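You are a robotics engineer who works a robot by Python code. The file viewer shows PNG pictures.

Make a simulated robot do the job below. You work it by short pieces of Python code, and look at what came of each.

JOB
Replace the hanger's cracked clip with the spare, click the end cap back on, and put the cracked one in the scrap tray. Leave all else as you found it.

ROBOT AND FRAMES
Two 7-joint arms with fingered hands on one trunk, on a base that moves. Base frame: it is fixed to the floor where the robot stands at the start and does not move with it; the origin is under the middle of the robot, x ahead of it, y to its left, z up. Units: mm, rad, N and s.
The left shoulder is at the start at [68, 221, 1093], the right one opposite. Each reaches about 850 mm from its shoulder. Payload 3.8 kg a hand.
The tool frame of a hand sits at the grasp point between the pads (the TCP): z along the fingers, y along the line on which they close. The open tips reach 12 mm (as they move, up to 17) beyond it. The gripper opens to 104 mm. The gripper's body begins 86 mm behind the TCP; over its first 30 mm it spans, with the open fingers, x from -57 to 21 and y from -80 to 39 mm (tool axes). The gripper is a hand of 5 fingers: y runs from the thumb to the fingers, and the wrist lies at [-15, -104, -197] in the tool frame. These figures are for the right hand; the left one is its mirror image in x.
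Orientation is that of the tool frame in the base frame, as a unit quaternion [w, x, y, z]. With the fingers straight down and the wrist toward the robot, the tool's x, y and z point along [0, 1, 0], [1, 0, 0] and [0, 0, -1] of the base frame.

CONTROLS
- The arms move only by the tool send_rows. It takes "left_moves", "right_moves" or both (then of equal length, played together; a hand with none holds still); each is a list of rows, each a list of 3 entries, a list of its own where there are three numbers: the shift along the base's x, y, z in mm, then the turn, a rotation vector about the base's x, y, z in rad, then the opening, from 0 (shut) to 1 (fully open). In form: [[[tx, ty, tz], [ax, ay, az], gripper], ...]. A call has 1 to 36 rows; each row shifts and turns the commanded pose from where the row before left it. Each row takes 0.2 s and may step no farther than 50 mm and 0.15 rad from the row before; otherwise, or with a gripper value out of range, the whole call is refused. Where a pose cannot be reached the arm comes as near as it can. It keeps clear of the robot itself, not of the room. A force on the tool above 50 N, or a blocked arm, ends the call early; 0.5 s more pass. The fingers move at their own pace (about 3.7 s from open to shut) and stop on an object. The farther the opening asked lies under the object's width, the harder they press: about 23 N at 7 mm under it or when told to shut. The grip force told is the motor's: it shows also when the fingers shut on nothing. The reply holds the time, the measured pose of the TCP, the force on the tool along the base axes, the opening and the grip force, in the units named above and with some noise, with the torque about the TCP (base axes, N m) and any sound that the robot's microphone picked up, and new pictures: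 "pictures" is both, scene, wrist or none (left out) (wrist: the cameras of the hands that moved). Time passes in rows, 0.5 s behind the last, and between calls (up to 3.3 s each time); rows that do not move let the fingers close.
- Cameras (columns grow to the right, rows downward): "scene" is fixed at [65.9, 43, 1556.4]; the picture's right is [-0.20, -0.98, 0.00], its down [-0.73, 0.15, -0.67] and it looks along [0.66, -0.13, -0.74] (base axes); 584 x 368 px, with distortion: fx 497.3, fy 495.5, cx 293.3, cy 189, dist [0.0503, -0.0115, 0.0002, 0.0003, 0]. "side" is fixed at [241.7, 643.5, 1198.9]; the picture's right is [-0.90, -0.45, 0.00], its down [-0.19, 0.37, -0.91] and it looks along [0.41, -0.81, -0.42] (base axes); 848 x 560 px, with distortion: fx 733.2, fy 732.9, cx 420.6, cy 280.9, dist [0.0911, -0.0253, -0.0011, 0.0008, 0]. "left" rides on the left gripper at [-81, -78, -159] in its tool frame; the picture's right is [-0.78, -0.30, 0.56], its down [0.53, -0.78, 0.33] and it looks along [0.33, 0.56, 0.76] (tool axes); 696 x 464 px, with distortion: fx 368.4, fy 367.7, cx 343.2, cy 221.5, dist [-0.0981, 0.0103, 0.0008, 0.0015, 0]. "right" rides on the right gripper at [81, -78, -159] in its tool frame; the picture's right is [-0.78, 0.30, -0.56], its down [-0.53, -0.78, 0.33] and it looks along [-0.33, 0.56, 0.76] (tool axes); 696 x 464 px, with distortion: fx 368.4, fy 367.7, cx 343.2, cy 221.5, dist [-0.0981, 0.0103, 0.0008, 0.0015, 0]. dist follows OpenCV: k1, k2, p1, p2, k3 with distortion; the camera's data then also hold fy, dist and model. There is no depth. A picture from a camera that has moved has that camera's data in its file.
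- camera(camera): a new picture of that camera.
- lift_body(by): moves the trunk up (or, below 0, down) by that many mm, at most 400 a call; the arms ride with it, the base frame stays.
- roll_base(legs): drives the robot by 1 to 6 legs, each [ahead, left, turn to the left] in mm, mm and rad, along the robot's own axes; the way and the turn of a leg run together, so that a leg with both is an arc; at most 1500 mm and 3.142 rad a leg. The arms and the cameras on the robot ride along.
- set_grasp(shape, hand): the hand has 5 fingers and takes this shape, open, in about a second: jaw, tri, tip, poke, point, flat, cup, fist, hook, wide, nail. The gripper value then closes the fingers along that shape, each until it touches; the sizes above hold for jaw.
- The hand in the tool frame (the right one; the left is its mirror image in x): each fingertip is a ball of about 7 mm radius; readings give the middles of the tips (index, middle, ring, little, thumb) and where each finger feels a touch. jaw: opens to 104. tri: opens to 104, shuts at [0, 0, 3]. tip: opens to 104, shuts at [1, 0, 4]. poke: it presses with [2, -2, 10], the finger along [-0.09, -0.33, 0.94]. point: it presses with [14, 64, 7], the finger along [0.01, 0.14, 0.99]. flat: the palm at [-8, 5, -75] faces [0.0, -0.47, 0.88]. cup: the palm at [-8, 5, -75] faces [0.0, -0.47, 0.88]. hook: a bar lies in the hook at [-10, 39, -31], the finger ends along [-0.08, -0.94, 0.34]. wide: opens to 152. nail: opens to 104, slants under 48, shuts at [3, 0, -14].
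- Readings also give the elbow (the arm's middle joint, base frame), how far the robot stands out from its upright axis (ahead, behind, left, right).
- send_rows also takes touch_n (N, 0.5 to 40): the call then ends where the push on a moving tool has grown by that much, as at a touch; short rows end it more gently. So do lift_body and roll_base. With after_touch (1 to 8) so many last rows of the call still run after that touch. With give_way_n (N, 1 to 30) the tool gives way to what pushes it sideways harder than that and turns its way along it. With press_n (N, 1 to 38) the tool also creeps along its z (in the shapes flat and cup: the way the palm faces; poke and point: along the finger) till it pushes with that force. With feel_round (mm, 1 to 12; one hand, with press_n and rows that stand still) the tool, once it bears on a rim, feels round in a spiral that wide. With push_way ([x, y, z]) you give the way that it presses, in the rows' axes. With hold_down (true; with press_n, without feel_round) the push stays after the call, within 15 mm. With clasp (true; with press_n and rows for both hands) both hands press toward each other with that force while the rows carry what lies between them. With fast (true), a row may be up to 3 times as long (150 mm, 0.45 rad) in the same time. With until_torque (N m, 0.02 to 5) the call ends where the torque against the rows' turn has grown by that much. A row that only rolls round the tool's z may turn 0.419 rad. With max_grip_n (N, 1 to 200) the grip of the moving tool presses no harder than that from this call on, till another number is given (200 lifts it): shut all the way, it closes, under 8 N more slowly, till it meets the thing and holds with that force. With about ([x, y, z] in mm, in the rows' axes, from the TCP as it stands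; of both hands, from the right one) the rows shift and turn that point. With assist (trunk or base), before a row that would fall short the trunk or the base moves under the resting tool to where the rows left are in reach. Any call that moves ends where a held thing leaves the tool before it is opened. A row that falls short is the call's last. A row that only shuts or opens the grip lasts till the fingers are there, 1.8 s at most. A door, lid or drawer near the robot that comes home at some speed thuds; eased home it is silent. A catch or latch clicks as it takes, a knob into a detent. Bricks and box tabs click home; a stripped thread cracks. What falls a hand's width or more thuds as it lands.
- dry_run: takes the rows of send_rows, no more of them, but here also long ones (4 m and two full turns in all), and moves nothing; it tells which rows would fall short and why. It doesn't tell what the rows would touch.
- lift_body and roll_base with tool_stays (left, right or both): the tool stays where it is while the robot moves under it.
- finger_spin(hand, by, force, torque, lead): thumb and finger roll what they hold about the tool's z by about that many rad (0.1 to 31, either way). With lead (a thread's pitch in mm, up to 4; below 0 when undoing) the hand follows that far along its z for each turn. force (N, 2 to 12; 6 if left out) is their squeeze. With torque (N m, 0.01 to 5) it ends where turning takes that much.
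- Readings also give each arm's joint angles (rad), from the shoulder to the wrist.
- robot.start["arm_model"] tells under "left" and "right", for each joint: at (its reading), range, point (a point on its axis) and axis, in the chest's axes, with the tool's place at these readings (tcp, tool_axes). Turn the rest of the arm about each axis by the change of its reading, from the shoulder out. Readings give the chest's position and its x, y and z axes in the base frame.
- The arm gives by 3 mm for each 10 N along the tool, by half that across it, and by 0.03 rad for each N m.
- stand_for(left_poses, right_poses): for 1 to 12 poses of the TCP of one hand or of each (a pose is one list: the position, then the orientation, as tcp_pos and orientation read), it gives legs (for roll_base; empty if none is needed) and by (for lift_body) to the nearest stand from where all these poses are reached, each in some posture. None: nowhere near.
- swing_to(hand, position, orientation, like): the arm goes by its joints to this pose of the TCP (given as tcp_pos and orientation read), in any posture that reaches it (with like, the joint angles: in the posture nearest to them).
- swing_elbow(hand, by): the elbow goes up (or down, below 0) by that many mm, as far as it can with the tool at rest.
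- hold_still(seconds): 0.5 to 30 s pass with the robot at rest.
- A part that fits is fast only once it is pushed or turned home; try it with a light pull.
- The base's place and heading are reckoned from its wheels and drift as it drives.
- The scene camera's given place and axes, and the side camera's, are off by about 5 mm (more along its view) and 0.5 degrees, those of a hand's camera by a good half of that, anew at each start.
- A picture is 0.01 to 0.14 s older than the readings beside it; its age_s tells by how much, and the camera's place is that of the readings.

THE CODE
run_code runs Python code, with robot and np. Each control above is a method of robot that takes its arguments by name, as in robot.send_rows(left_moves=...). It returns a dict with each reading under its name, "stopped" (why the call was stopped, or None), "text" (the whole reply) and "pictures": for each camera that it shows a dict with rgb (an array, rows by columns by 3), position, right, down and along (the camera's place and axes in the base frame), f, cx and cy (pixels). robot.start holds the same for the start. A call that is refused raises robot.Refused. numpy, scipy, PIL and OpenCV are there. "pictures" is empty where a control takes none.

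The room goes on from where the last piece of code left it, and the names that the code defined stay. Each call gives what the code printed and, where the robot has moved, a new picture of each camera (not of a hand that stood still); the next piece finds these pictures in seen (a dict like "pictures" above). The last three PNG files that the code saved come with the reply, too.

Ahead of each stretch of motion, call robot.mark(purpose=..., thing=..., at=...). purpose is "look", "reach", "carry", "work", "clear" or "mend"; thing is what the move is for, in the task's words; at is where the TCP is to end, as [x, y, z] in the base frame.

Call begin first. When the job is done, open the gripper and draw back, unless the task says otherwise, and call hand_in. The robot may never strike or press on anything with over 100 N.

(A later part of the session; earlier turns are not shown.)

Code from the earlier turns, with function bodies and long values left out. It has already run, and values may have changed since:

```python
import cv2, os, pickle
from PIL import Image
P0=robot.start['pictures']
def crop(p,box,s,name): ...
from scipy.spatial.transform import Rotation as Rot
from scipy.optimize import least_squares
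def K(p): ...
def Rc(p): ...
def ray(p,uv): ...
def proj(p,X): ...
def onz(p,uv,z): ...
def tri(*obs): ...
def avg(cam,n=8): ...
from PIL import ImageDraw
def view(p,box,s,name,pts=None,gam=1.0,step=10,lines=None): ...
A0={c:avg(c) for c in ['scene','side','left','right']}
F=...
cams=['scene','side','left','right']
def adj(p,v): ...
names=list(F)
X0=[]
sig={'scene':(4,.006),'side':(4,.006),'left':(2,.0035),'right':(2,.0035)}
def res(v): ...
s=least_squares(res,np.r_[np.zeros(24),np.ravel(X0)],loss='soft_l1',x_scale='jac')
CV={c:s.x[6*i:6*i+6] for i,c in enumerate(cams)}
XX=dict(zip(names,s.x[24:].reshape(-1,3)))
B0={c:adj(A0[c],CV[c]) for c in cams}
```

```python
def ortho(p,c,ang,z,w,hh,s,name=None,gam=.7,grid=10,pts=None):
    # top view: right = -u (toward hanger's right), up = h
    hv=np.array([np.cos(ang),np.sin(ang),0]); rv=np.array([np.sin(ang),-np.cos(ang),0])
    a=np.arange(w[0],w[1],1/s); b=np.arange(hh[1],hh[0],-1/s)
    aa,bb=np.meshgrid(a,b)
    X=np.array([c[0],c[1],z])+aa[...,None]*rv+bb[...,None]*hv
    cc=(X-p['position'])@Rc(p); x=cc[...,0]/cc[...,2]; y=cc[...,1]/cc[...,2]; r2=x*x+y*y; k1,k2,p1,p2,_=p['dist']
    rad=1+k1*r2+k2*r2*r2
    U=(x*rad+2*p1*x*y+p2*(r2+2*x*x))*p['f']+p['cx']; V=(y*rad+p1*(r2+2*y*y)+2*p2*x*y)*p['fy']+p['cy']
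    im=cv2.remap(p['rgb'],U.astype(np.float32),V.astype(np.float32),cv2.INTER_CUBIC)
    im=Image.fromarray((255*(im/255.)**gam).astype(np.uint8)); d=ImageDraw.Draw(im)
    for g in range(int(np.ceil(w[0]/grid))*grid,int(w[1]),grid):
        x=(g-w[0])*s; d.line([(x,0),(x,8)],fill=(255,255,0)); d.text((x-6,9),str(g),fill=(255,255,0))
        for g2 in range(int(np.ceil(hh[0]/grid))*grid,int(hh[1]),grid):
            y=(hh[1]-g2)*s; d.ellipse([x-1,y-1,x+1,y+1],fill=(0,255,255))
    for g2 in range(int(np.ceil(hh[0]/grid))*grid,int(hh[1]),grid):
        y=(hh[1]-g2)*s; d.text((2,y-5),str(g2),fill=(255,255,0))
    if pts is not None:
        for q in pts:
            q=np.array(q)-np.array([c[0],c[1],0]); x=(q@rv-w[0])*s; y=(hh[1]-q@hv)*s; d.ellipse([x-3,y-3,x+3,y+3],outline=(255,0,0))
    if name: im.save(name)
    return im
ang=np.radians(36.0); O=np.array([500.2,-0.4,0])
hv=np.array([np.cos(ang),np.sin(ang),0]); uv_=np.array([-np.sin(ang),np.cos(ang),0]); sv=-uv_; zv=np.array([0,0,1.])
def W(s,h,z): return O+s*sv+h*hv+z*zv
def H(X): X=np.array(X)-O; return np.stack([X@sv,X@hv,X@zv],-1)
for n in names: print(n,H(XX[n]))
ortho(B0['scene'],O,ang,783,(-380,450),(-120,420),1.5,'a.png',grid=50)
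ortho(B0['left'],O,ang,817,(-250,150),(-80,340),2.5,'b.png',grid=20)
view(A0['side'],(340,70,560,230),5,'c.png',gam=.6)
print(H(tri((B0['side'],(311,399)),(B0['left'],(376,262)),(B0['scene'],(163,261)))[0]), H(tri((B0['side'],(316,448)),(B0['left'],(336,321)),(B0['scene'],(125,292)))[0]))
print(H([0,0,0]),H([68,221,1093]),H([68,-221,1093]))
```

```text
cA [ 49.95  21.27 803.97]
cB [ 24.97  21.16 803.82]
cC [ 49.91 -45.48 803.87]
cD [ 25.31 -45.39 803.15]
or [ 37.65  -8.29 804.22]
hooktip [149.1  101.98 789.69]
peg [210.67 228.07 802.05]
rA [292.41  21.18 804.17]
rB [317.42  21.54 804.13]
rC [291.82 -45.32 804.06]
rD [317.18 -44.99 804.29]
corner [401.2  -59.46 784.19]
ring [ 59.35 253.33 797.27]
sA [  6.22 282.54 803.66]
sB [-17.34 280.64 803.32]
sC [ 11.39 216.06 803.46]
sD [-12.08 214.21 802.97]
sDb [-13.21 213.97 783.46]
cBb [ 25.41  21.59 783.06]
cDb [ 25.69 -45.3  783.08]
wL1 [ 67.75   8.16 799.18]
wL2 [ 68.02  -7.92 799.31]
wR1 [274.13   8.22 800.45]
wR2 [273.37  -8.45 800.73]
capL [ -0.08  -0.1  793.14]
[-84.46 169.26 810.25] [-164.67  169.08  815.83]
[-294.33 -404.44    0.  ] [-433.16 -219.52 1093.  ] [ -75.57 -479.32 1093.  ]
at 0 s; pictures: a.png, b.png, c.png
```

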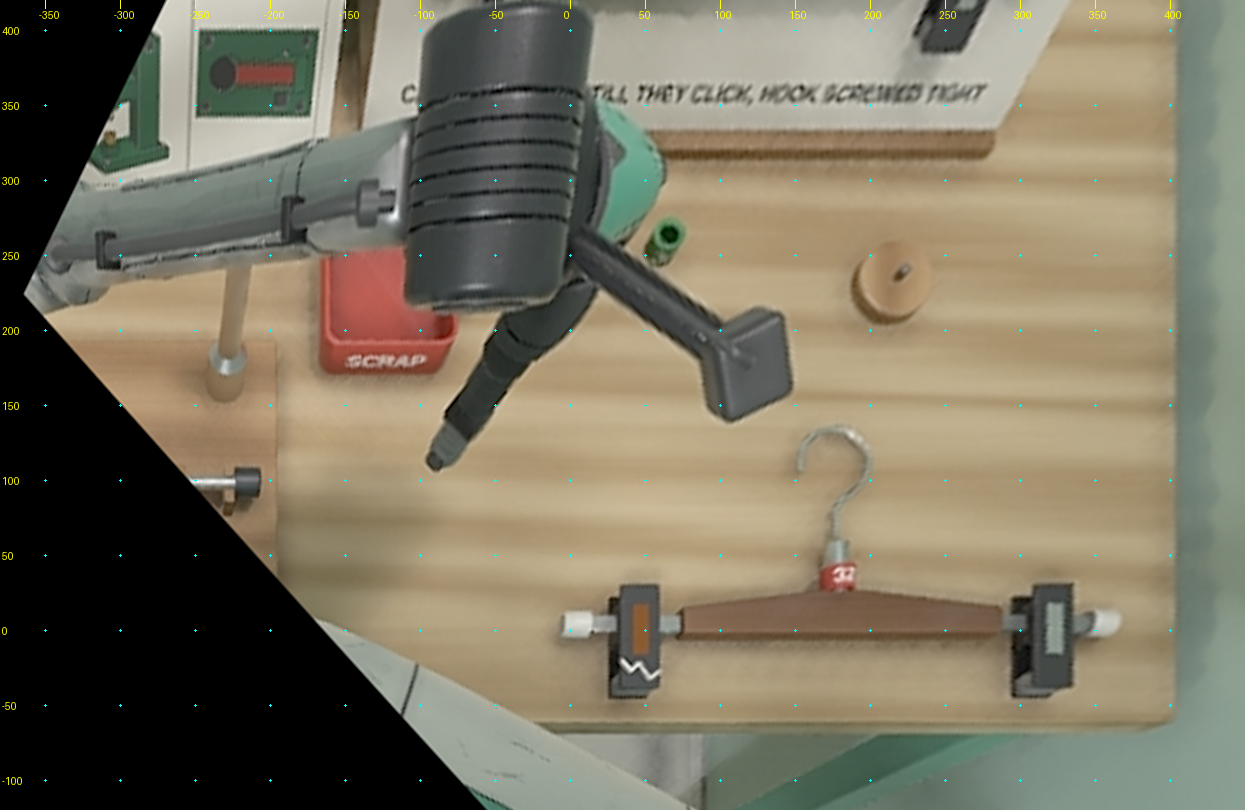

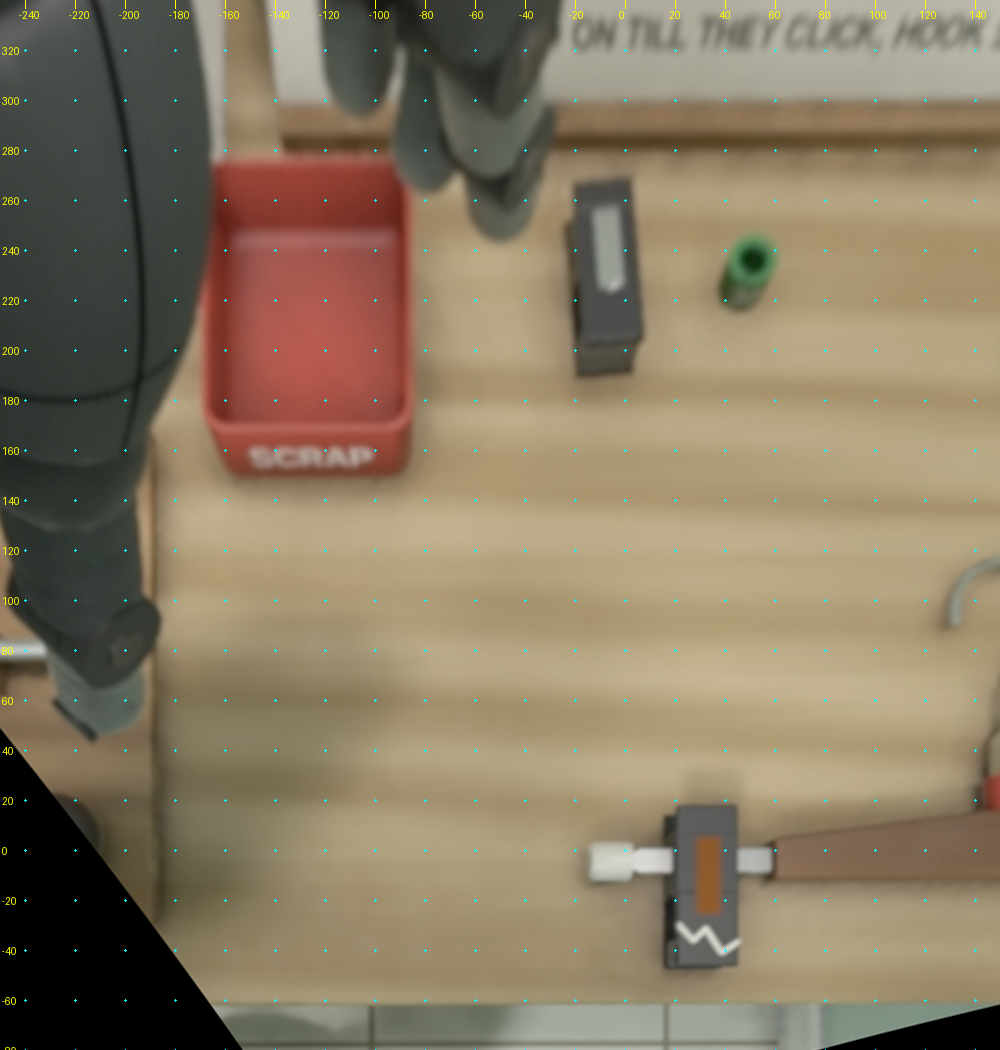

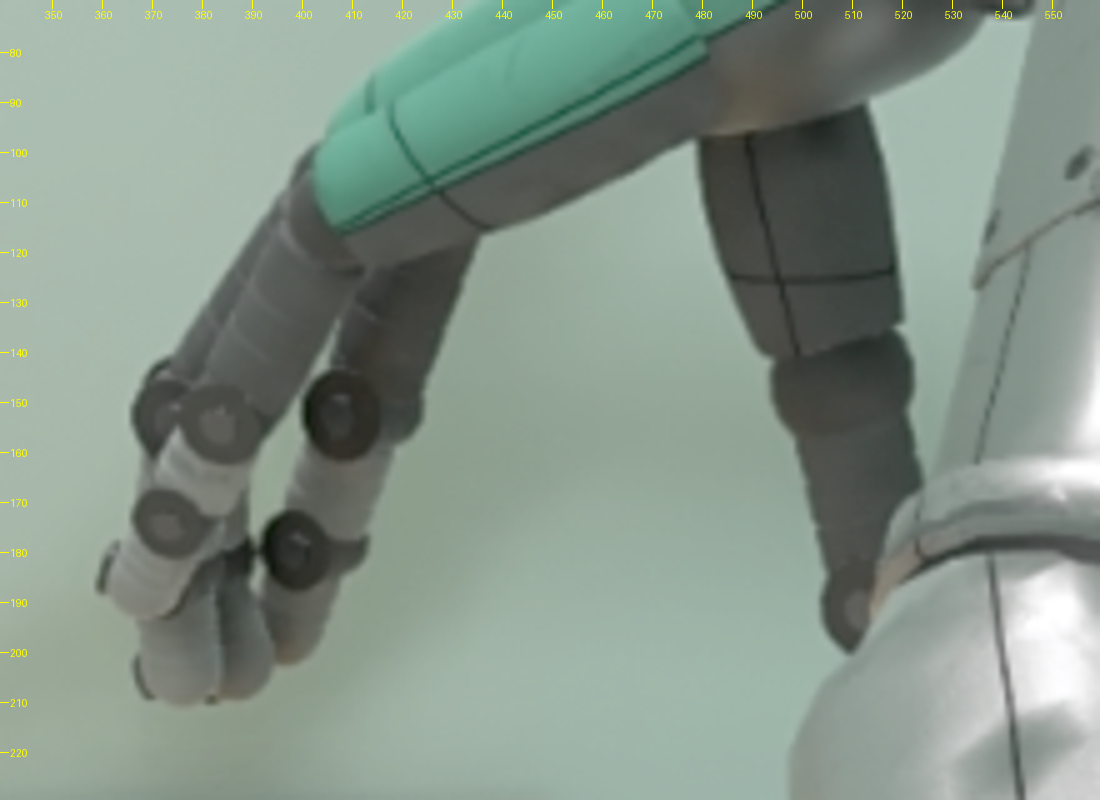

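```python
R0=np.array([[0,1,0],[1,0,0],[0,0,-1.]])
def ori(yaw,tilt=0,pitch=0):
    # degrees; tilt>0: wrist leans toward tool -x (right); pitch>0: wrist leans toward tool +y
    return Rot.from_euler('z',yaw,degrees=True).as_matrix()@R0@Rot.from_euler('y',tilt,degrees=True).as_matrix()@Rot.from_euler('x',pitch,degrees=True).as_matrix()
def q2R(q): return Rot.from_quat([q[1],q[2],q[3],q[0]]).as_matrix()
def R2q(R): q=Rot.from_matrix(R).as_quat(); return [q[3],q[0],q[1],q[2]]
last=robot.start
def pose(hd,r=None):
    r=r or last; return np.array(r[hd+'_tcp_pos'],float),q2R(r[hd+'_orientation'])
AM=robot.start['arm_model']
def fk(hd,q,r=None):
    r=r or last; m=AM[hd]; T=np.eye(4); pts=[]
    for i in range(7):
        a=np.array(m['axis'][i]);a=a/np.linalg.norm(a);p=np.array(m['point'][i]); pts.append(T[:3,:3]@p+T[:3,3])
        R=Rot.from_rotvec(a*(q[i]-m['at'][i])).as_matrix(); M=np.eye(4);M[:3,:3]=R;M[:3,3]=p-R@p; T=T@M
    C=np.array(r['chest axes']).T; c=np.array(r['chest position'])
    return c+C@(T[:3,:3]@m['tcp']+T[:3,3]), C@T[:3,:3]@np.array(m['tool_axes']).T, np.array(pts)@C.T+c
for hd in ['left','right']: print(fk(hd,last[hd+'_joint angles']))
def ik(hd,p,R,q0):
    lo,hi=np.array(AM[hd]['range']).T; q0=np.clip(q0,lo+1e-3,hi-1e-3)
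    def f(q):
        a,b,_=fk(hd,q); return np.r_[a-p,200*Rot.from_matrix(b@R.T).as_rotvec(),.5*(q-q0)]
    s=least_squares(f,q0,bounds=(lo,hi)); return s.x,np.abs(s.fun[:6]).max(),H(fk(hd,s.x)[2][3])
def dry(hd,poses):
    p,R=pose(hd); rows=[]
    for p2,R2 in poses:
        rows.append([list(p2-p),list(Rot.from_matrix(R2@R.T).as_rotvec()),1]); p,R=p2,R2
    print(robot.dry_run(**{hd+'_moves':rows})['text'])
Lp=[(W(0,0,850),ori(36)),(W(0,0,797),ori(36)),(W(-50,0,797),ori(36)),(W(38,-12,797),ori(36)),(W(-127,223,860),ori(36)),(W(-127,223,800),ori(36)),(W(-3,248,797),ori(40.5)),(W(0,0,797),ori(36))]
Rp=[(W(240,3,850),ori(30,15)),(W(240,3,797),ori(30,15))]
dry('left',Lp); dry('right',Rp)
for hd,PP in [('left',Lp),('right',Rp)]:
    q=np.array(last[hd+'_joint angles'])
    for p,R in PP:
        q,e,el=ik(hd,p,R,q); print(hd,q,round(e,2),el)
print('post',H(tri((B0['side'],(326,368)),(B0['scene'],(78,290)))[0]), H(onz(B0['side'],(334,528),795)))
o,d=ray(B0['side'],(326,366)); print([H(onz(B0['side'],(326,366),z)) for z in (900,910,920,930)])
print('wall', H(onz(B0['right'],(205,330),0)),H(onz(B0['right'],(186,200),0)), H(tri((B0['scene'],(243,60)),(B0['side'],(38,80)))[0]))
ortho(B0['right'],O,ang,800,(140,360),(-55,60),5,'a.png')
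ortho(B0['scene'],O,ang,800,(140,360),(-55,60),5,'b.png')
```

```text
(array([ 472.42,  112.52, 1002.92]), array([[ 0.,  1., -0.],
       [ 1., -0., -0.],
       [-0., -0., -1.]]), array([[  68.8 ,  152.5 , 1093.09],
       [  68.8 ,  221.6 , 1093.1 ],
       [ 131.54,  272.47, 1059.34],
       [ 298.57,  375.69,  995.11],
       [ 340.71,  299.23, 1060.45],
       [ 368.23,  127.59, 1200.22],
       [ 401.19,  127.57, 1156.21]]))
(array([ 452.08, -321.27, 1012.27]), array([[ 0.,  1.,  0.],
       [ 1., -0.,  0.],
       [ 0.,  0., -1.]]), array([[  68.8 , -151.6 , 1093.06],
       [  68.8 , -220.6 , 1093.05],
       [  60.74, -306.19, 1110.28],
       [  70.07, -506.58, 1159.56],
       [ 169.34, -467.68, 1182.44],
       [ 347.53, -336.27, 1209.45],
       [ 380.57, -336.28, 1165.58]]))
every row is in reach
left fingertips at the last pose, as now bent (base frame): [[550.0, 29.0, 794.0], [541.0, 43.0, 793.0], [532.0, 58.0, 797.0], [520.0, 68.0, 816.0], [452.0, -35.0, 795.0]]
every row is in reach
right fingertips at the last pose, as now bent (base frame): [[691.0, -158.0, 795.0], [700.0, -172.0, 790.0], [709.0, -187.0, 789.0], [717.0, -204.0, 804.0], [593.0, -222.0, 795.0]]
left [ 1.44  0.27 -1.38  1.79  0.66 -2.01  1.9 ] 0.0 [-311.06   32.9  1003.59]
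left [ 1.37  0.27 -1.45  1.75  0.59 -1.92  1.94] 0.0 [-316.55   27.27  983.  ]
left [ 1.35  0.42 -1.46  1.95  0.59 -1.95  1.98] 0.0 [-359.54   42.01  979.79]
left [ 1.39  0.14 -1.46  1.59  0.59 -1.9   1.92] 0.0 [-281.42    8.72  986.01]
left [ 1.47  0.82 -1.29  1.73  0.73 -1.6   1.46] 0.0 [-466.46   67.24 1035.02]
left [ 1.39  0.81 -1.34  1.69  0.65 -1.5   1.52] 0.0 [-465.94   62.33 1014.44]
left [ 1.48  0.32 -1.36  1.06  0.63 -1.45  1.48] 0.0 [-322.51   42.19 1016.17]
left [ 1.36  0.27 -1.44  1.75  0.57 -1.93  1.92] 0.0 [-317.09   25.61  978.81]
right [ 1.14  0.67 -0.69  1.32  1.31 -1.22 -0.1 ] 0.0 [ 181.49 -409.63  968.69]
right [ 1.07  0.65 -0.71  1.27  1.3  -1.13 -0.17] 0.0 [ 172.99 -412.22  951.23]
post [-222.98  155.52  923.7 ] [-236.44  159.58  795.  ]
[array([-175.15,  157.62,  900.  ]), array([-191.75,  157.96,  910.  ]), array([-208.35,  158.29,  920.  ]), array([-224.95,  158.62,  930.  ])]
wall [ 426.93 -185.03    0.  ] [416.81 240.     0.  ] [306.19 415.86 994.43]
at 0 s; pictures: scene, side, a.png, b.png
```

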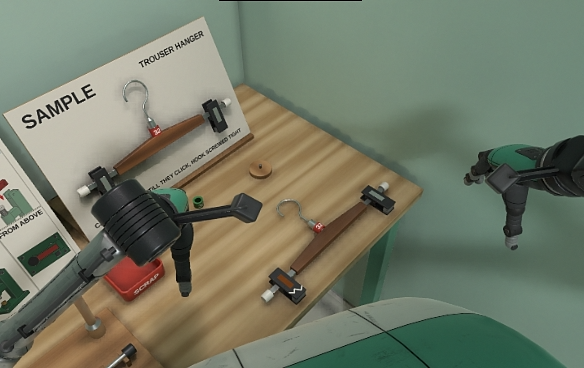

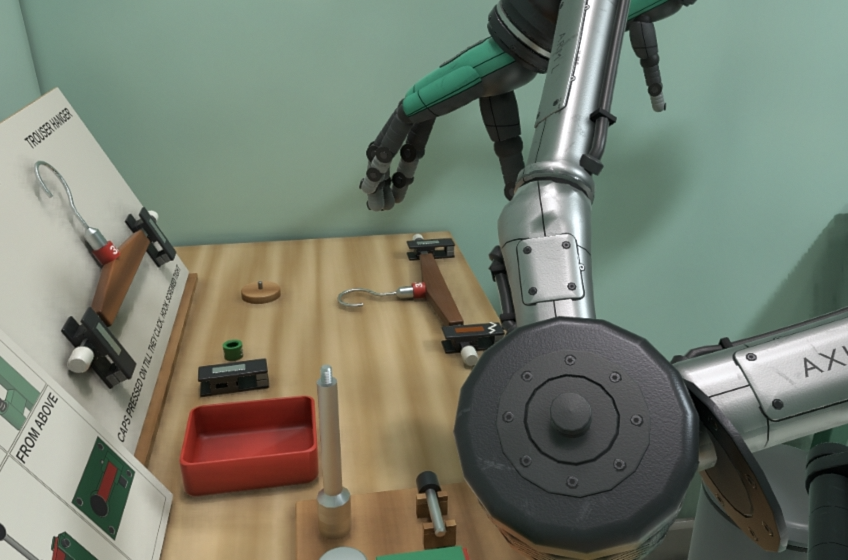

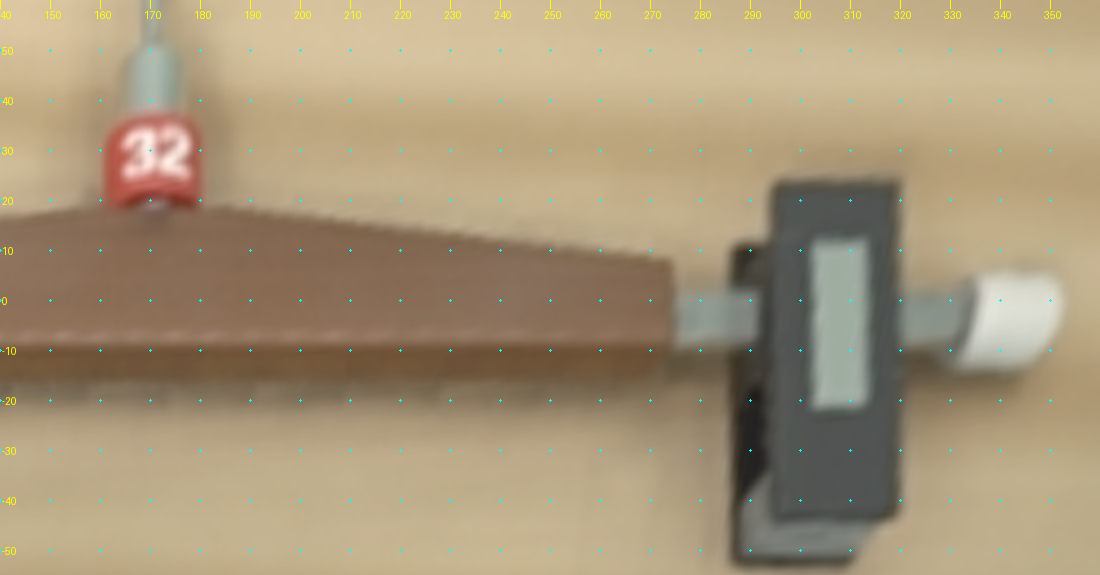

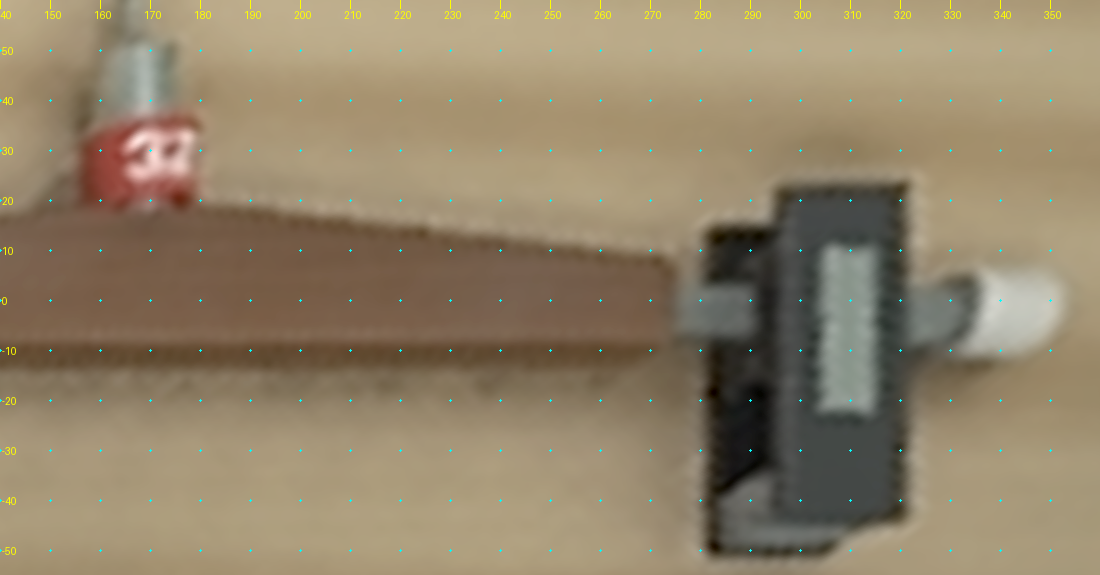

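```python
from scipy.spatial.transform import Slerp
from scipy.ndimage import gaussian_filter1d
cmd={hd:pose(hd) for hd in ['left','right']}; grip={'left':1.,'right':1.}
def ypr(R):
    e=Rot.from_matrix(R0.T@R).as_euler('ZYX',degrees=True); return np.array([-e[0],e[1],e[2]])
def rep(r,hands=('left','right')):
    global last; last=r
    print('t',r['time_s'],'stopped',r['stopped'],'chest',r['chest position'])
    for hd in hands:
        p,R=pose(hd,r); f=np.array(r[hd+'_contact_force'])
        print(hd,'H',H(p),'cmd',H(cmd[hd][0]),'ypr',ypr(R),'F(s,h,z)',np.array([f@sv,f@hv,f[2]]),'open',r[hd+'_opening'],'gf',r[hd+'_grasp_force'])
        T=np.array(r[hd+'_fingertips']); print('  tips tool',T[[0,1,4]].tolist(),' H',H(p+T@R.T)[[0,1,4]].round(1).tolist())
    for k in r:
        if k not in robot.start: print('  *',k,r[k])
def path(hd,wps,n,smooth=0.08):
    ps=np.array([cmd[hd][0]]+[w[0] for w in wps]); Rs=Rot.from_matrix([cmd[hd][1]]+[w[1] for w in wps])
    d=np.linalg.norm(np.diff(ps,axis=0),axis=1)+100*(Rs[1:]*Rs[:-1].inv()).magnitude()+1e-6
    t=np.r_[0,np.cumsum(d)]/d.sum(); t[-1]=1; tt=np.linspace(0,1,401)
    P=np.stack([np.interp(tt,t,ps[:,i]) for i in range(3)],1)
    if len(wps)>1 and smooth>0:
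        E=np.r_[2*P[0]-P[:0:-1],P,2*P[-1]-P[-2::-1]]; P=gaussian_filter1d(E,smooth*400,axis=0)[400:801]
    x=np.arange(n+1)/n; e=0.3*x+0.7*(1-np.cos(np.pi*x))/2; e=np.clip(e,0,1)
    return np.stack([np.interp(e,tt,P[:,i]) for i in range(3)],1),Slerp(t,Rs)(e)
def mkrows(hd,wps,n,g,smooth=0.08):
    P,Rr=path(hd,wps,n,smooth); g=np.broadcast_to(g,(n,))
    return [[(P[i+1]-P[i]).tolist(),(Rr[i+1]*Rr[i].inv()).as_rotvec().tolist(),float(g[i])] for i in range(n)]
def go(left=None,right=None,gl=None,gr=None,n=8,still=0,smooth=.08,check=False,**kw):
    a={};new={}
    for hd,w,g in [('left',left,gl),('right',right,gr)]:
        if w is None and g is None: continue
        if w is None: w=[cmd[hd]]
        if g is None: g=grip[hd]
        rows=mkrows(hd,w,n,g,smooth); rows+=[[[0,0,0],[0,0,0],rows[-1][2]]]*still
        a[hd+'_moves']=rows; new[hd]=(w[-1],rows[-1][2])
    if check:
        print(robot.dry_run(**a)['text']); return
    r=robot.send_rows(**a,**kw)
    for hd,(w,g) in new.items(): cmd[hd]=(np.array(w[0],float),w[1]); grip[hd]=g
    rep(r); return r
robot.mark(purpose='reach',thing='end cap (left hand) and hanger (right hand)',at=W(0,0,797).round().tolist())
r=robot.set_grasp(shape='tip',hand='left')
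r=robot.set_grasp(shape='tri',hand='right'); rep(r); print(r['text'])
r=go(left=[(W(-8,0,870),ori(36,-12)),(W(-4,0,835),ori(36,-12))],right=[(W(228,-5,900),ori(28.7,12)),(W(226,2,835),ori(28.7,12))],gl=.34,gr=.42,n=13)
print(r['text'])
```

```text
t 1.8 stopped None chest [29.9, 0.4, 1101.0]
left H [-106.88   44.28 1002.4 ] cmd [-106.88   44.28 1002.4 ] ypr [-0.  0.  0.] F(s,h,z) [ 0.26  0.18 -0.5 ] open 104.3 gf 0.1
  tips tool [[-0.3, 58.3, 1.9], [9.1, -3.5, -47.0], [0.3, -59.9, 2.6]]  H [[-72.4, 91.3, 1000.5], [-116.3, 46.8, 1049.4], [-142.3, -4.0, 999.8]]
right H [ 231.28 -228.48 1012.  ] cmd [ 231.33 -228.39 1012.  ] ypr [-0.  0.  0.] F(s,h,z) [ 0.99 -0.35  0.  ] open 102.3 gf 0.1
  tips tool [[8.4, 58.8, 3.1], [-9.4, 58.8, 4.3], [0.4, -59.2, 2.0]]  H [[259.0, -176.0, 1008.9], [273.4, -186.4, 1007.7], [196.2, -276.1, 1010.0]]
time_s: 1.8
left_tcp_pos: [473.2, 112.1, 1002.4]
left_orientation: [0.0, 0.707, 0.707, 0.0]
left_contact_force: [0.3, -0.1, -0.5]
left_wrist_torque: [-0.01, -0.01, -0.01]
left_opening: 104.3
left_grasp_force: 0.1
left_shape: tip
left_fingertips: [[-0.3, 58.3, 1.9], [9.1, -3.5, -47.0], [25.4, -7.3, -54.9], [35.7, -8.0, -62.4], [0.3, -59.9, 2.6]]
left_joint angles: [1.283, 0.62, -0.703, 2.215, 0.84, -2.011, 1.018]
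left_elbow: [297.1, 374.5, 995.3]
right_tcp_pos: [451.3, -321.8, 1012.0]
right_orientation: [0.0, 0.707, 0.707, 0.0]
right_contact_force: [0.3, -1.0, 0.0]
right_wrist_torque: [0.0, -0.02, -0.03]
right_opening: 102.3
right_grasp_force: 0.1
right_shape: tri
right_fingertips: [[8.4, 58.8, 3.1], [-9.4, 58.8, 4.3], [-24.9, -8.5, -49.7], [-36.0, -10.2, -55.2], [0.4, -59.2, 2.0]]
right_joint angles: [0.644, 1.789, -0.124, 2.246, 1.531, -1.176, 0.693]
right_elbow: [69.7, -509.0, 1159.6]
trunk travel left (down, up): [-176.0, 280.0]
robot x, y, heading: [1.5, 0.1, -0.005]
stands out: [540.0, 364.0, 446.0, 581.0]
chest position: [29.9, 0.4, 1101.0]
chest axes: [[0.9788, 0.0, -0.2046], [0.0, 1.0, 0.0001], [0.2046, -0.0001, 0.9788]]
t 5.0 stopped None chest [30.6, 0.2, 1099.9]
left H [ -3.57   2.23 834.5 ] cmd [ -4.  -0. 835.] ypr [ 36.04 -12.07  -0.09] F(s,h,z) [ 0.6  -0.19 -0.3 ] open 35.4 gf 0.1
  tips tool [[-0.7, 24.1, 4.1], [9.1, -3.5, -47.0], [0.2, -25.3, 3.2]]  H [[-2.1, 26.3, 830.7], [-22.3, -1.4, 878.6], [-3.1, -23.1, 831.3]]
right H [225.28   2.82 832.3 ] cmd [226.   2. 835.] ypr [28.96 12.03  0.16] F(s,h,z) [-0.99  0.35 -0.6 ] open 43.6 gf 0.1
  tips tool [[9.9, 29.3, 4.0], [-9.3, 29.5, 4.3], [0.5, -29.7, 3.6]]  H [[218.4, 33.2, 830.4], [237.0, 31.1, 826.1], [220.4, -26.5, 829.0]]
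  * left joints allow a turn about the tool's z of [4.712, -1.047]
  * right joints allow a turn about the tool's z of [0.349, -0.524]
time_s: 5.0
left_tcp_pos: [499.9, 3.8, 834.5]
left_orientation: [0.094, 0.451, 0.886, -0.047]
left_contact_force: [0.2, -0.6, -0.3]
left_wrist_torque: [0.01, 0.01, -0.04]
left_opening: 35.4
left_grasp_force: 0.1
left_shape: tip
left_fingertips: [[-0.7, 24.1, 4.1], [9.1, -3.5, -47.0], [25.4, -7.3, -54.9], [35.5, -8.5, -62.2], [0.2, -25.3, 3.2]]
left_joint angles: [1.356, 0.4, -1.375, 1.955, 0.534, -1.869, 2.025]
left_elbow: [327.0, 306.1, 980.8]
right_tcp_pos: [634.9, -181.0, 832.3]
right_orientation: [-0.091, 0.505, 0.857, 0.052]
right_contact_force: [-0.3, 1.0, -0.6]
right_wrist_torque: [-0.02, 0.0, -0.02]
right_opening: 43.6
right_grasp_force: 0.1
right_shape: tri
right_fingertips: [[9.9, 29.3, 4.0], [-9.3, 29.5, 4.3], [-24.6, -7.3, -55.7], [-36.2, -8.2, -60.7], [0.5, -29.7, 3.6]]
right_joint angles: [-1.049, 2.389, 0.88, 1.408, 2.231, -0.529, -0.159]
right_elbow: [292.0, -400.4, 1144.6]
left joints allow a turn about the tool's z of: [4.712, -1.047]
right joints allow a turn about the tool's z of: [0.349, -0.524]
trunk travel left (down, up): [-176.0, 280.0]
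robot x, y, heading: [1.5, 0.1, -0.005]
stands out: [704.0, 364.0, 364.0, 482.0]
chest position: [30.6, 0.2, 1099.9]
chest axes: [[0.9786, 0.0, -0.2058], [0.0, 1.0, 0.0001], [0.2058, -0.0001, 0.9786]]
at 5 s; pictures: scene, right, left, side
```

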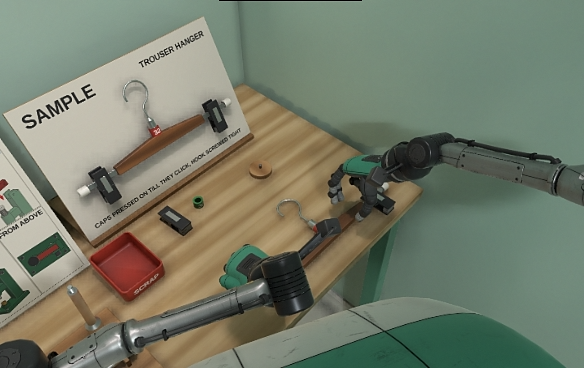

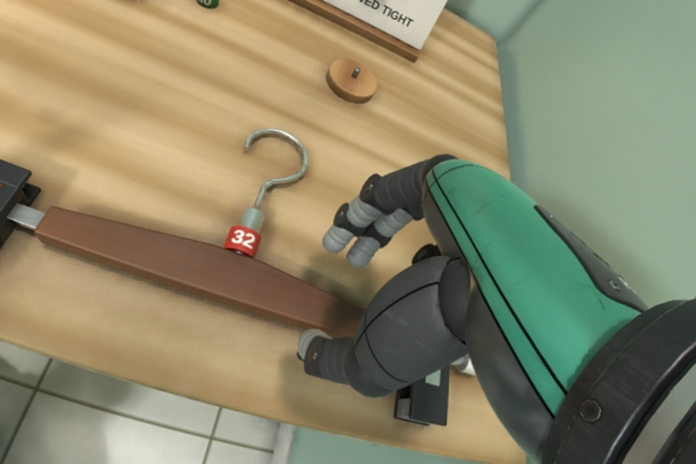

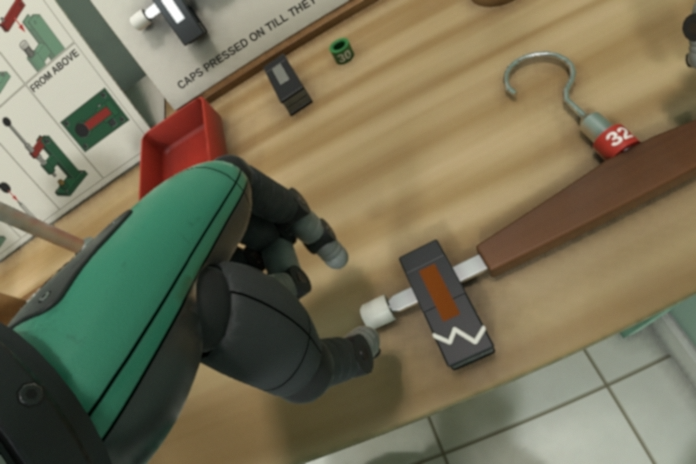

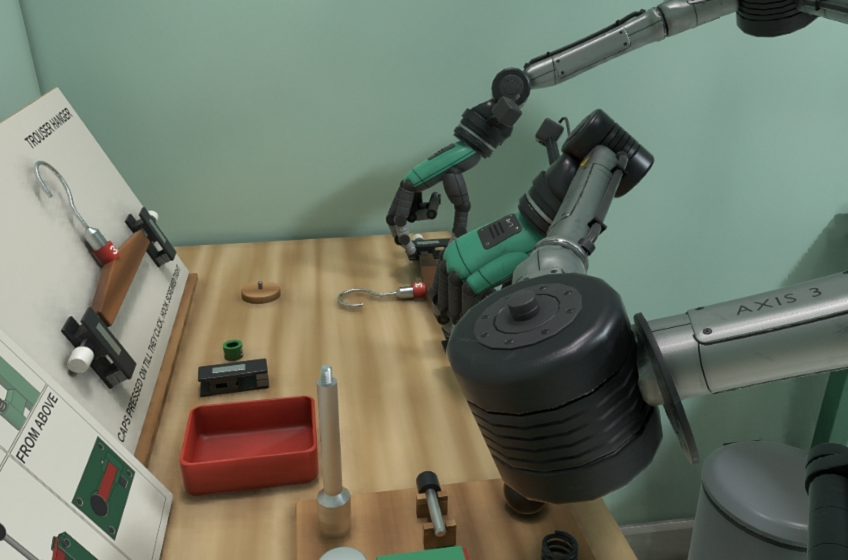

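```python
A1={c:avg(c) for c in cams}
# camera in tool frame (nominal)
CT={}
for hd in ['left','right']:
    p,R=pose(hd,robot.start); R=R0
    CT[hd]=(R.T@(P0[hd]['position']-p),R.T@Rc(P0[hd])); print(CT[hd])
def toolof(hd,p):
    R=Rc(p)@CT[hd][1].T; return p['position']-R@CT[hd][0],R
for hd in CT:
    p,R=toolof(hd,A1[hd]); print(hd,H(p),ypr(R))
print(A1['scene']['position'],A1['side']['position'])
view(A1['left'],(310,225,510,385),6,'a.png',pts=np.array(list(XX.values())))
view(A1['left'],(250,25,370,125),9,'b.png',pts=np.array(list(XX.values())))
view(A1['right'],(0,50,390,290),3.5,'c.png',pts=np.array(list(XX.values())),step=20)
```

```text
(array([ -81.2,  -78.6, -159.6]), array([[-0.78,  0.53,  0.33],
       [-0.3 , -0.78,  0.56],
       [ 0.56,  0.33,  0.76]]))
(array([  80.4,  -75.9, -158.1]), array([[-0.78, -0.53, -0.33],
       [ 0.3 , -0.78,  0.55],
       [-0.56,  0.33,  0.76]]))
left [ -3.05   0.67 833.92] [ 36.01 -11.92  -0.19]
right [225.6    2.1  832.63] [28.89 12.11 -0.04]
[  65.9   43.  1556.4] [ 241.7  643.5 1198.9]
at 5 s; pictures: a.png, b.png, c.png
```

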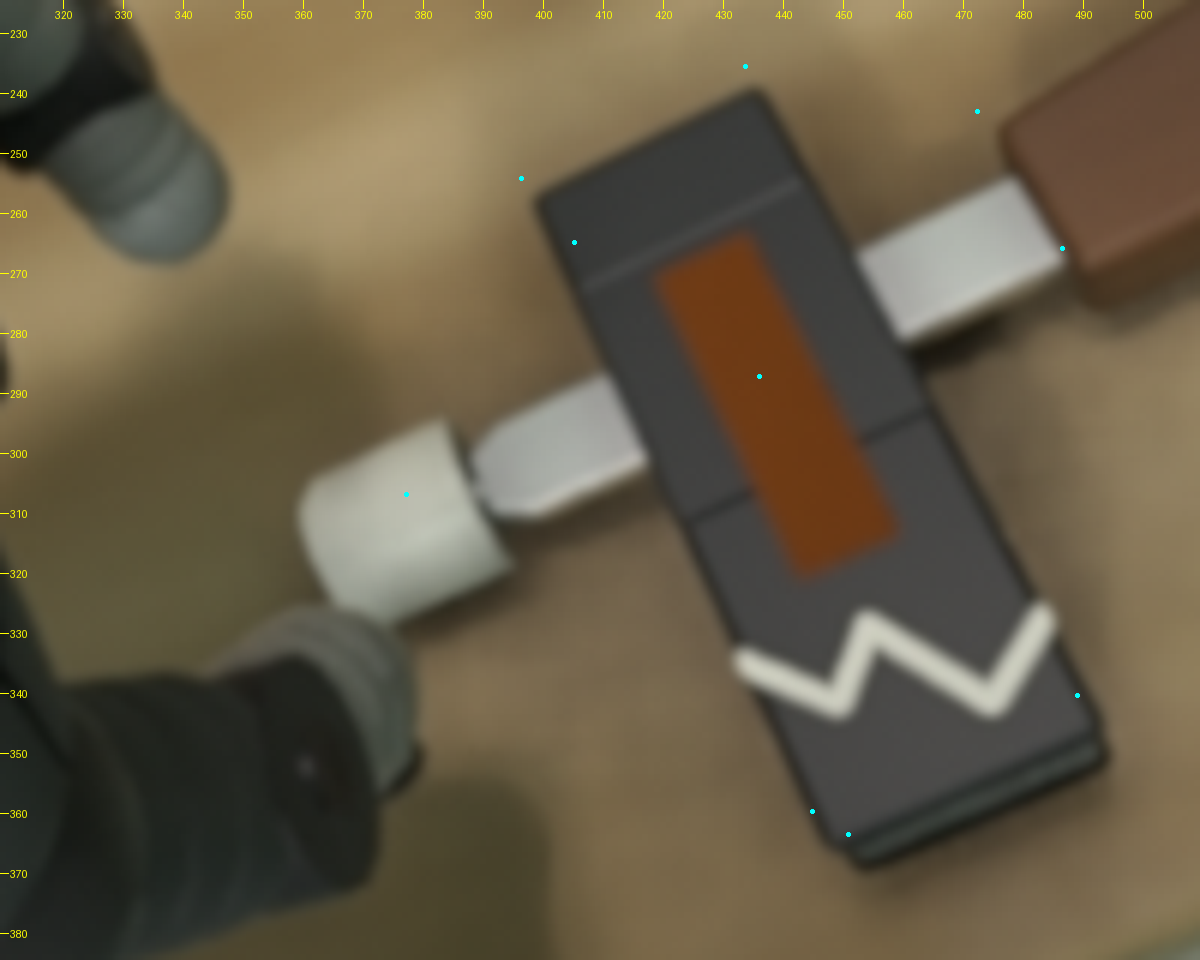

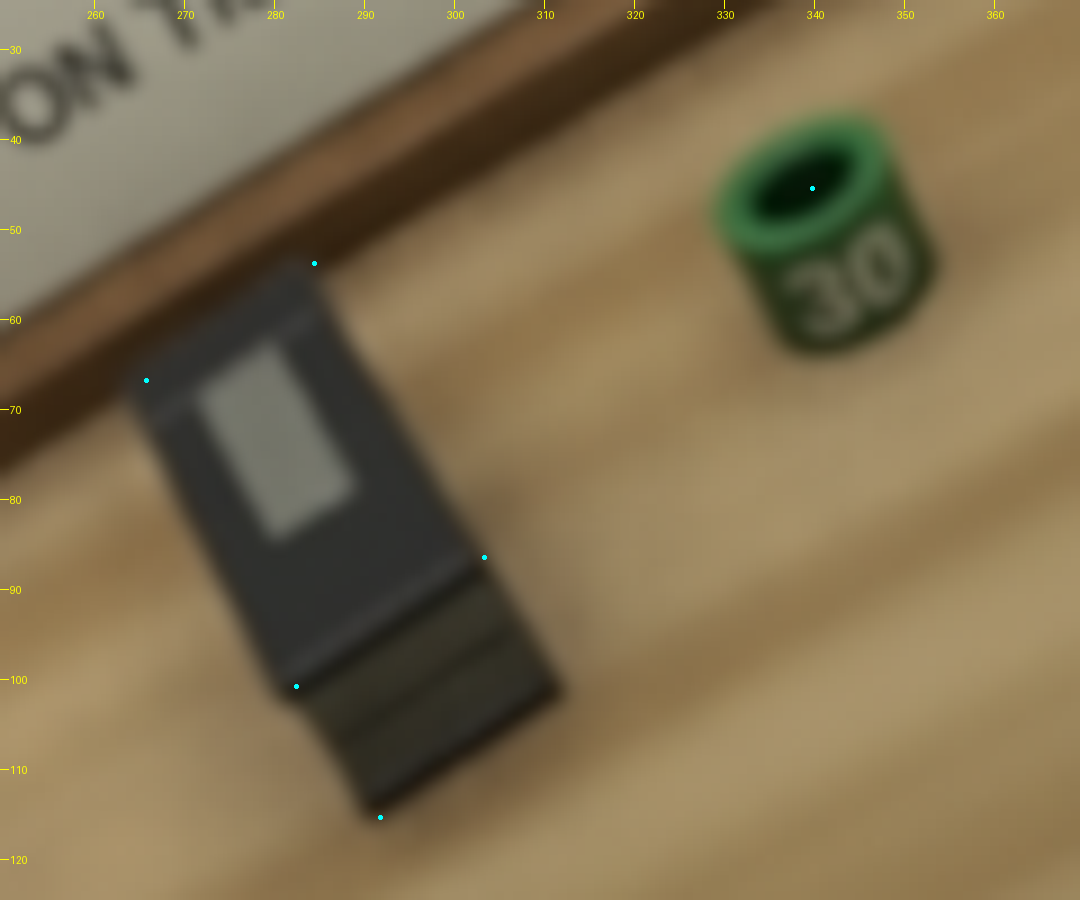

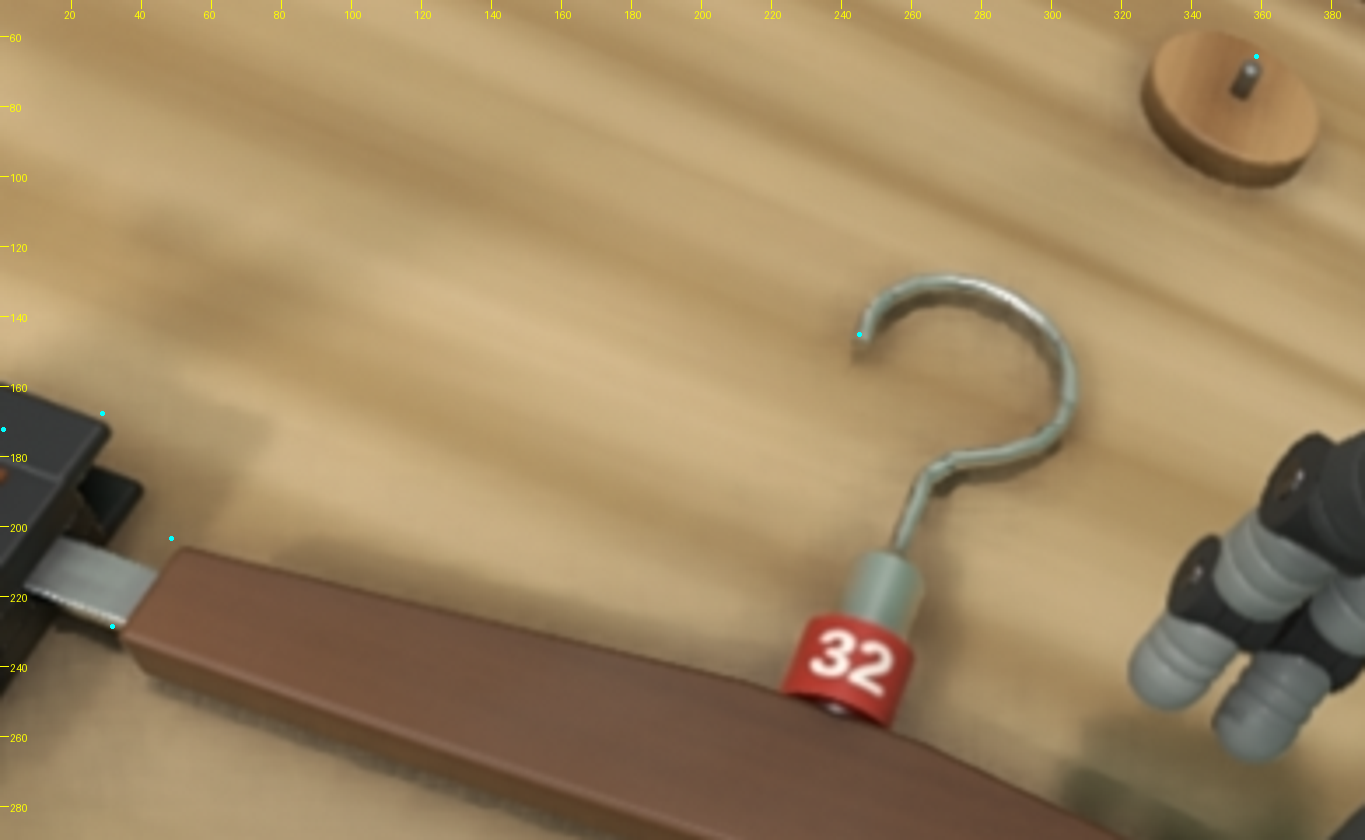

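```python
def adjc(p,v):  # correction in the camera's own frame
    q=dict(p); C=Rc(p); q['position']=p['position']+C@v[:3]; C2=C@Rot.from_rotvec(v[3:]).as_matrix()
    q['right'],q['down'],q['along']=C2.T; return q
V={c:(c,A0[c]) for c in cams}; V['L1']=('left',A1['left']); V['R1']=('right',A1['right'])
for n,uv in dict(cA=(436.3,238.5),cB=(398,257.8),cC=(492,344),cD=(447.5,364),wL1=(476,245.5),wL2=(490.3,269),capL=(377,311.5),cDb=(453,369.5),sA=(282.5,52.5),sB=(263,66.5),sC=(302,85.8),sD=(280.5,100.5),sDb=(290.5,115.7),ring=(338.8,45.2),hooktip=(514,98.5)).items(): F[n]['L1']=uv
F['or']['L1']=(438.3,291.2)
for n,uv in dict(cA=(31,171),wL1=(51.5,205.5),wL2=(34,230),hooktip=(245.5,146.5),peg=(356.8,69.5)).items(): F[n]['R1']=uv
TIP=[('L1',[-0.7,24.1,4.1],(336.0,256.8),.7),('L1',[0.2,-25.3,3.2],(365,339.5),1.5),('R1',[9.9,29.3,4.0],(333.5,240.6),.7),('R1',[-9.3,29.5,4.3],(357.4,255.5),.7)]
def BA():
    global CV,XX,PV
    names=list(F); vs=[k for k in V if V[k][0] in CT]; nv=len(vs)
    X0=[tri(*[(V[c][1],uv) for c,uv in F[n].items()])[0] for n in names]
    def res(v):
        out=[];cv={c:v[6*i:6*i+6] for i,c in enumerate(cams)}
        C={k:adjc(p,cv[c]) for k,(c,p) in V.items()}
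        for c in cams: out+=list(cv[c][:3]/sig[c][0]*[1,1,.6])+list(cv[c][3:]/sig[c][1])
        for k,t,uv,sg in TIP:
            p,R=toolof(*V[k]); out+=list((proj(C[k],p+R@t)[0]-uv)/sg)
        for i,k in enumerate(vs):
            w=v[24+6*i:30+6*i]; C[k]=adj(C[k],w); out+=list(w[:3]/.4)+list(w[3:]/.001)
        X=v[24+6*nv:].reshape(-1,3)
        for k in V:
            js=[j for j,n in enumerate(names) if k in F[n]]
            if js: out+=list(((proj(C[k],X[js])-[F[names[j]][k] for j in js])/.4).ravel())
        return np.array(out)
    s=least_squares(res,np.r_[np.zeros(24+6*nv),np.ravel(X0)],loss='soft_l1',x_scale='jac')
    CV={c:s.x[6*i:6*i+6] for i,c in enumerate(cams)}
    for c in cams: print(c,CV[c][:3],CV[c][3:]*1000)
    for i,k in enumerate(vs): w=s.x[24+6*i:30+6*i]; print(k,w[:3],w[3:]*1000)
    print('tips',s.fun[24:24+2*len(TIP)],'rms',np.sqrt(np.mean(s.fun[24+2*len(TIP)+6*nv:]**2))*.4)
    XX=dict(zip(names,s.x[24+6*nv:].reshape(-1,3)))
    for n in names: print(n,H(XX[n]))
BA()
def cal(c,p): return adjc(p,CV[c])
ortho(cal('left',A1['left']),O,ang,793.5,(-20,80),(-25,25),12,'a.png',grid=5)
```

```text
scene [ 1.97 -0.55 -2.2 ] [-7.05  0.95 -0.27]
side [ 2.54 -2.74  1.89] [-2.65  0.06 -3.04]
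left [ 0.65 -2.05  4.67] [-1.86  4.89  1.44]
right [ 1.18  0.41 -1.33] [ 3.39  3.48 -0.06]
left [-0.02  0.25 -0.26] [0.62 0.44 0.18]
right [0.03 0.02 0.01] [ 0.08 -0.16  0.07]
L1 [0.07 0.04 0.34] [-0.2  -0.43 -0.06]
R1 [-0.06 -0.28 -0.08] [-0.3  -0.05 -0.14]
tips [ 1.01 -0.72 -0.61  1.08 -1.54 -2.49  1.24  0.56] rms 0.4050345169322304
cA [ 51.94  21.31 802.49]
cB [ 26.66  21.24 802.55]
cC [ 51.57 -44.98 803.09]
cD [ 27.1  -44.97 802.15]
or [ 39.3   -8.18 803.16]
hooktip [151.25 102.8  787.95]
peg [213.05 229.04 799.79]
rA [295.43  21.99 802.13]
rB [320.63  22.42 802.01]
rC [294.86 -44.75 801.98]
rD [320.45 -44.36 802.09]
corner [405.42 -58.72 781.45]
ring [ 60.77 253.96 795.84]
sA [  7.53 283.24 802.75]
sB [-16.6  281.07 802.6 ]
sC [ 12.86 216.69 802.46]
sD [-10.84 214.74 802.14]
sDb [-11.75 214.41 782.14]
cBb [ 27.    21.79 781.99]
cDb [ 27.08 -45.61 782.73]
wL1 [ 69.99   8.45 797.65]
wL2 [ 70.04  -7.78 798.15]
wR1 [277.03   8.92 798.46]
wR2 [276.26  -7.79 798.73]
capL [  0.98  -0.11 792.63]
at 5 s; pictures: a.png
```

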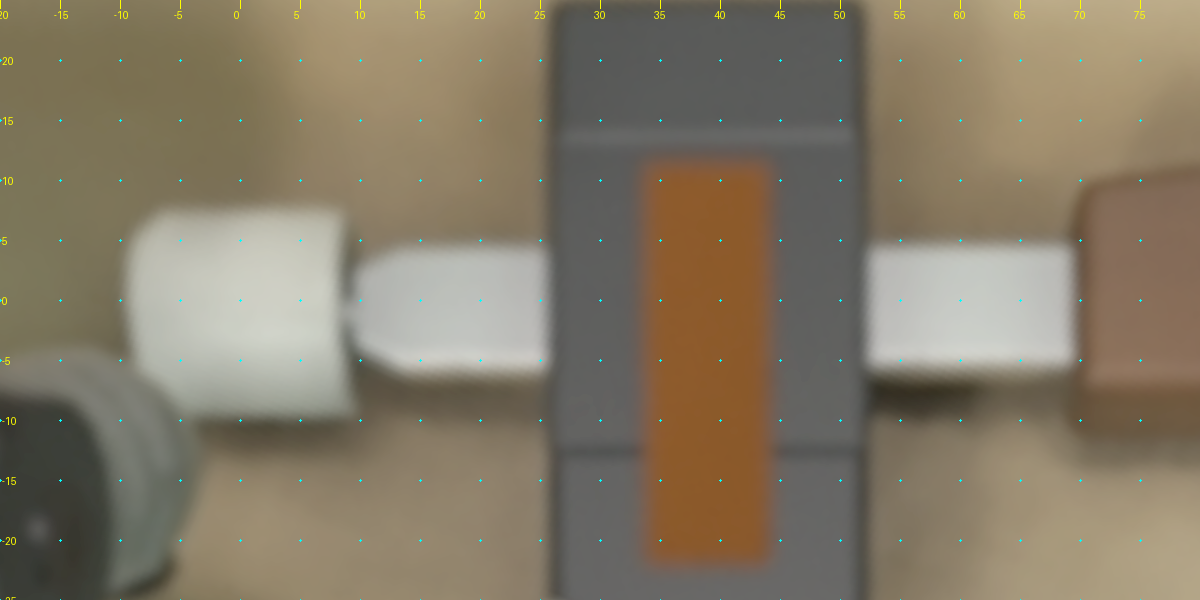

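```python
def now(hd):
    ps=[toolof(hd,robot.camera(camera=hd)['pictures'][hd]) for i in range(2)]
    return np.mean([p[0] for p in ps],0),Rot.from_matrix(ps[0][1]).as_matrix()
def sync(hd):
    cmd[hd]=(now(hd)[0],cmd[hd][1])
sync('left');sync('right')
r=go(left=[(W(0,0.3,796.2),ori(36,-12))],right=[(W(228,3.2,797.3),ori(28.7,12))],gl=.29,gr=.36,n=6,touch_n=5)
for hd in CT: print(H(now(hd)[0]))
```

```text
t 7.1 stopped None chest [30.4, 0.2, 1099.9]
left H [  0.46  -1.57 794.5 ] cmd [ -0.    0.3 796.2] ypr [ 36.04 -12.07  -0.09] F(s,h,z) [-0.46 -0.29  0.5 ] open 29.4 gf 0.1
  tips tool [[-0.3, 21.9, 4.0], [7.3, -3.8, -47.2], [0.0, -23.2, 3.2]]  H [[1.6, 20.3, 790.7], [-16.5, -5.5, 839.1], [1.2, -24.8, 791.3]]
right H [227.39   4.01 799.4 ] cmd [228.    3.2 797.3] ypr [28.96 12.03  0.16] F(s,h,z) [-0.16  0.12 -0.1 ] open 37.5 gf 0.0
  tips tool [[9.0, 24.5, 3.9], [-9.3, 26.1, 3.4], [0.0, -27.5, 3.3]]  H [[220.8, 29.5, 797.4], [238.9, 28.9, 794.1], [223.3, -23.2, 796.2]]
  * left joints allow a turn about the tool's z of [1.745, -1.047]
  * right joints allow a turn about the tool's z of [0.175, 0.0]
[ -0.84  -1.7  795.32]
[227.2    2.51 800.6 ]
at 7 s; pictures: scene, right, left, side
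```

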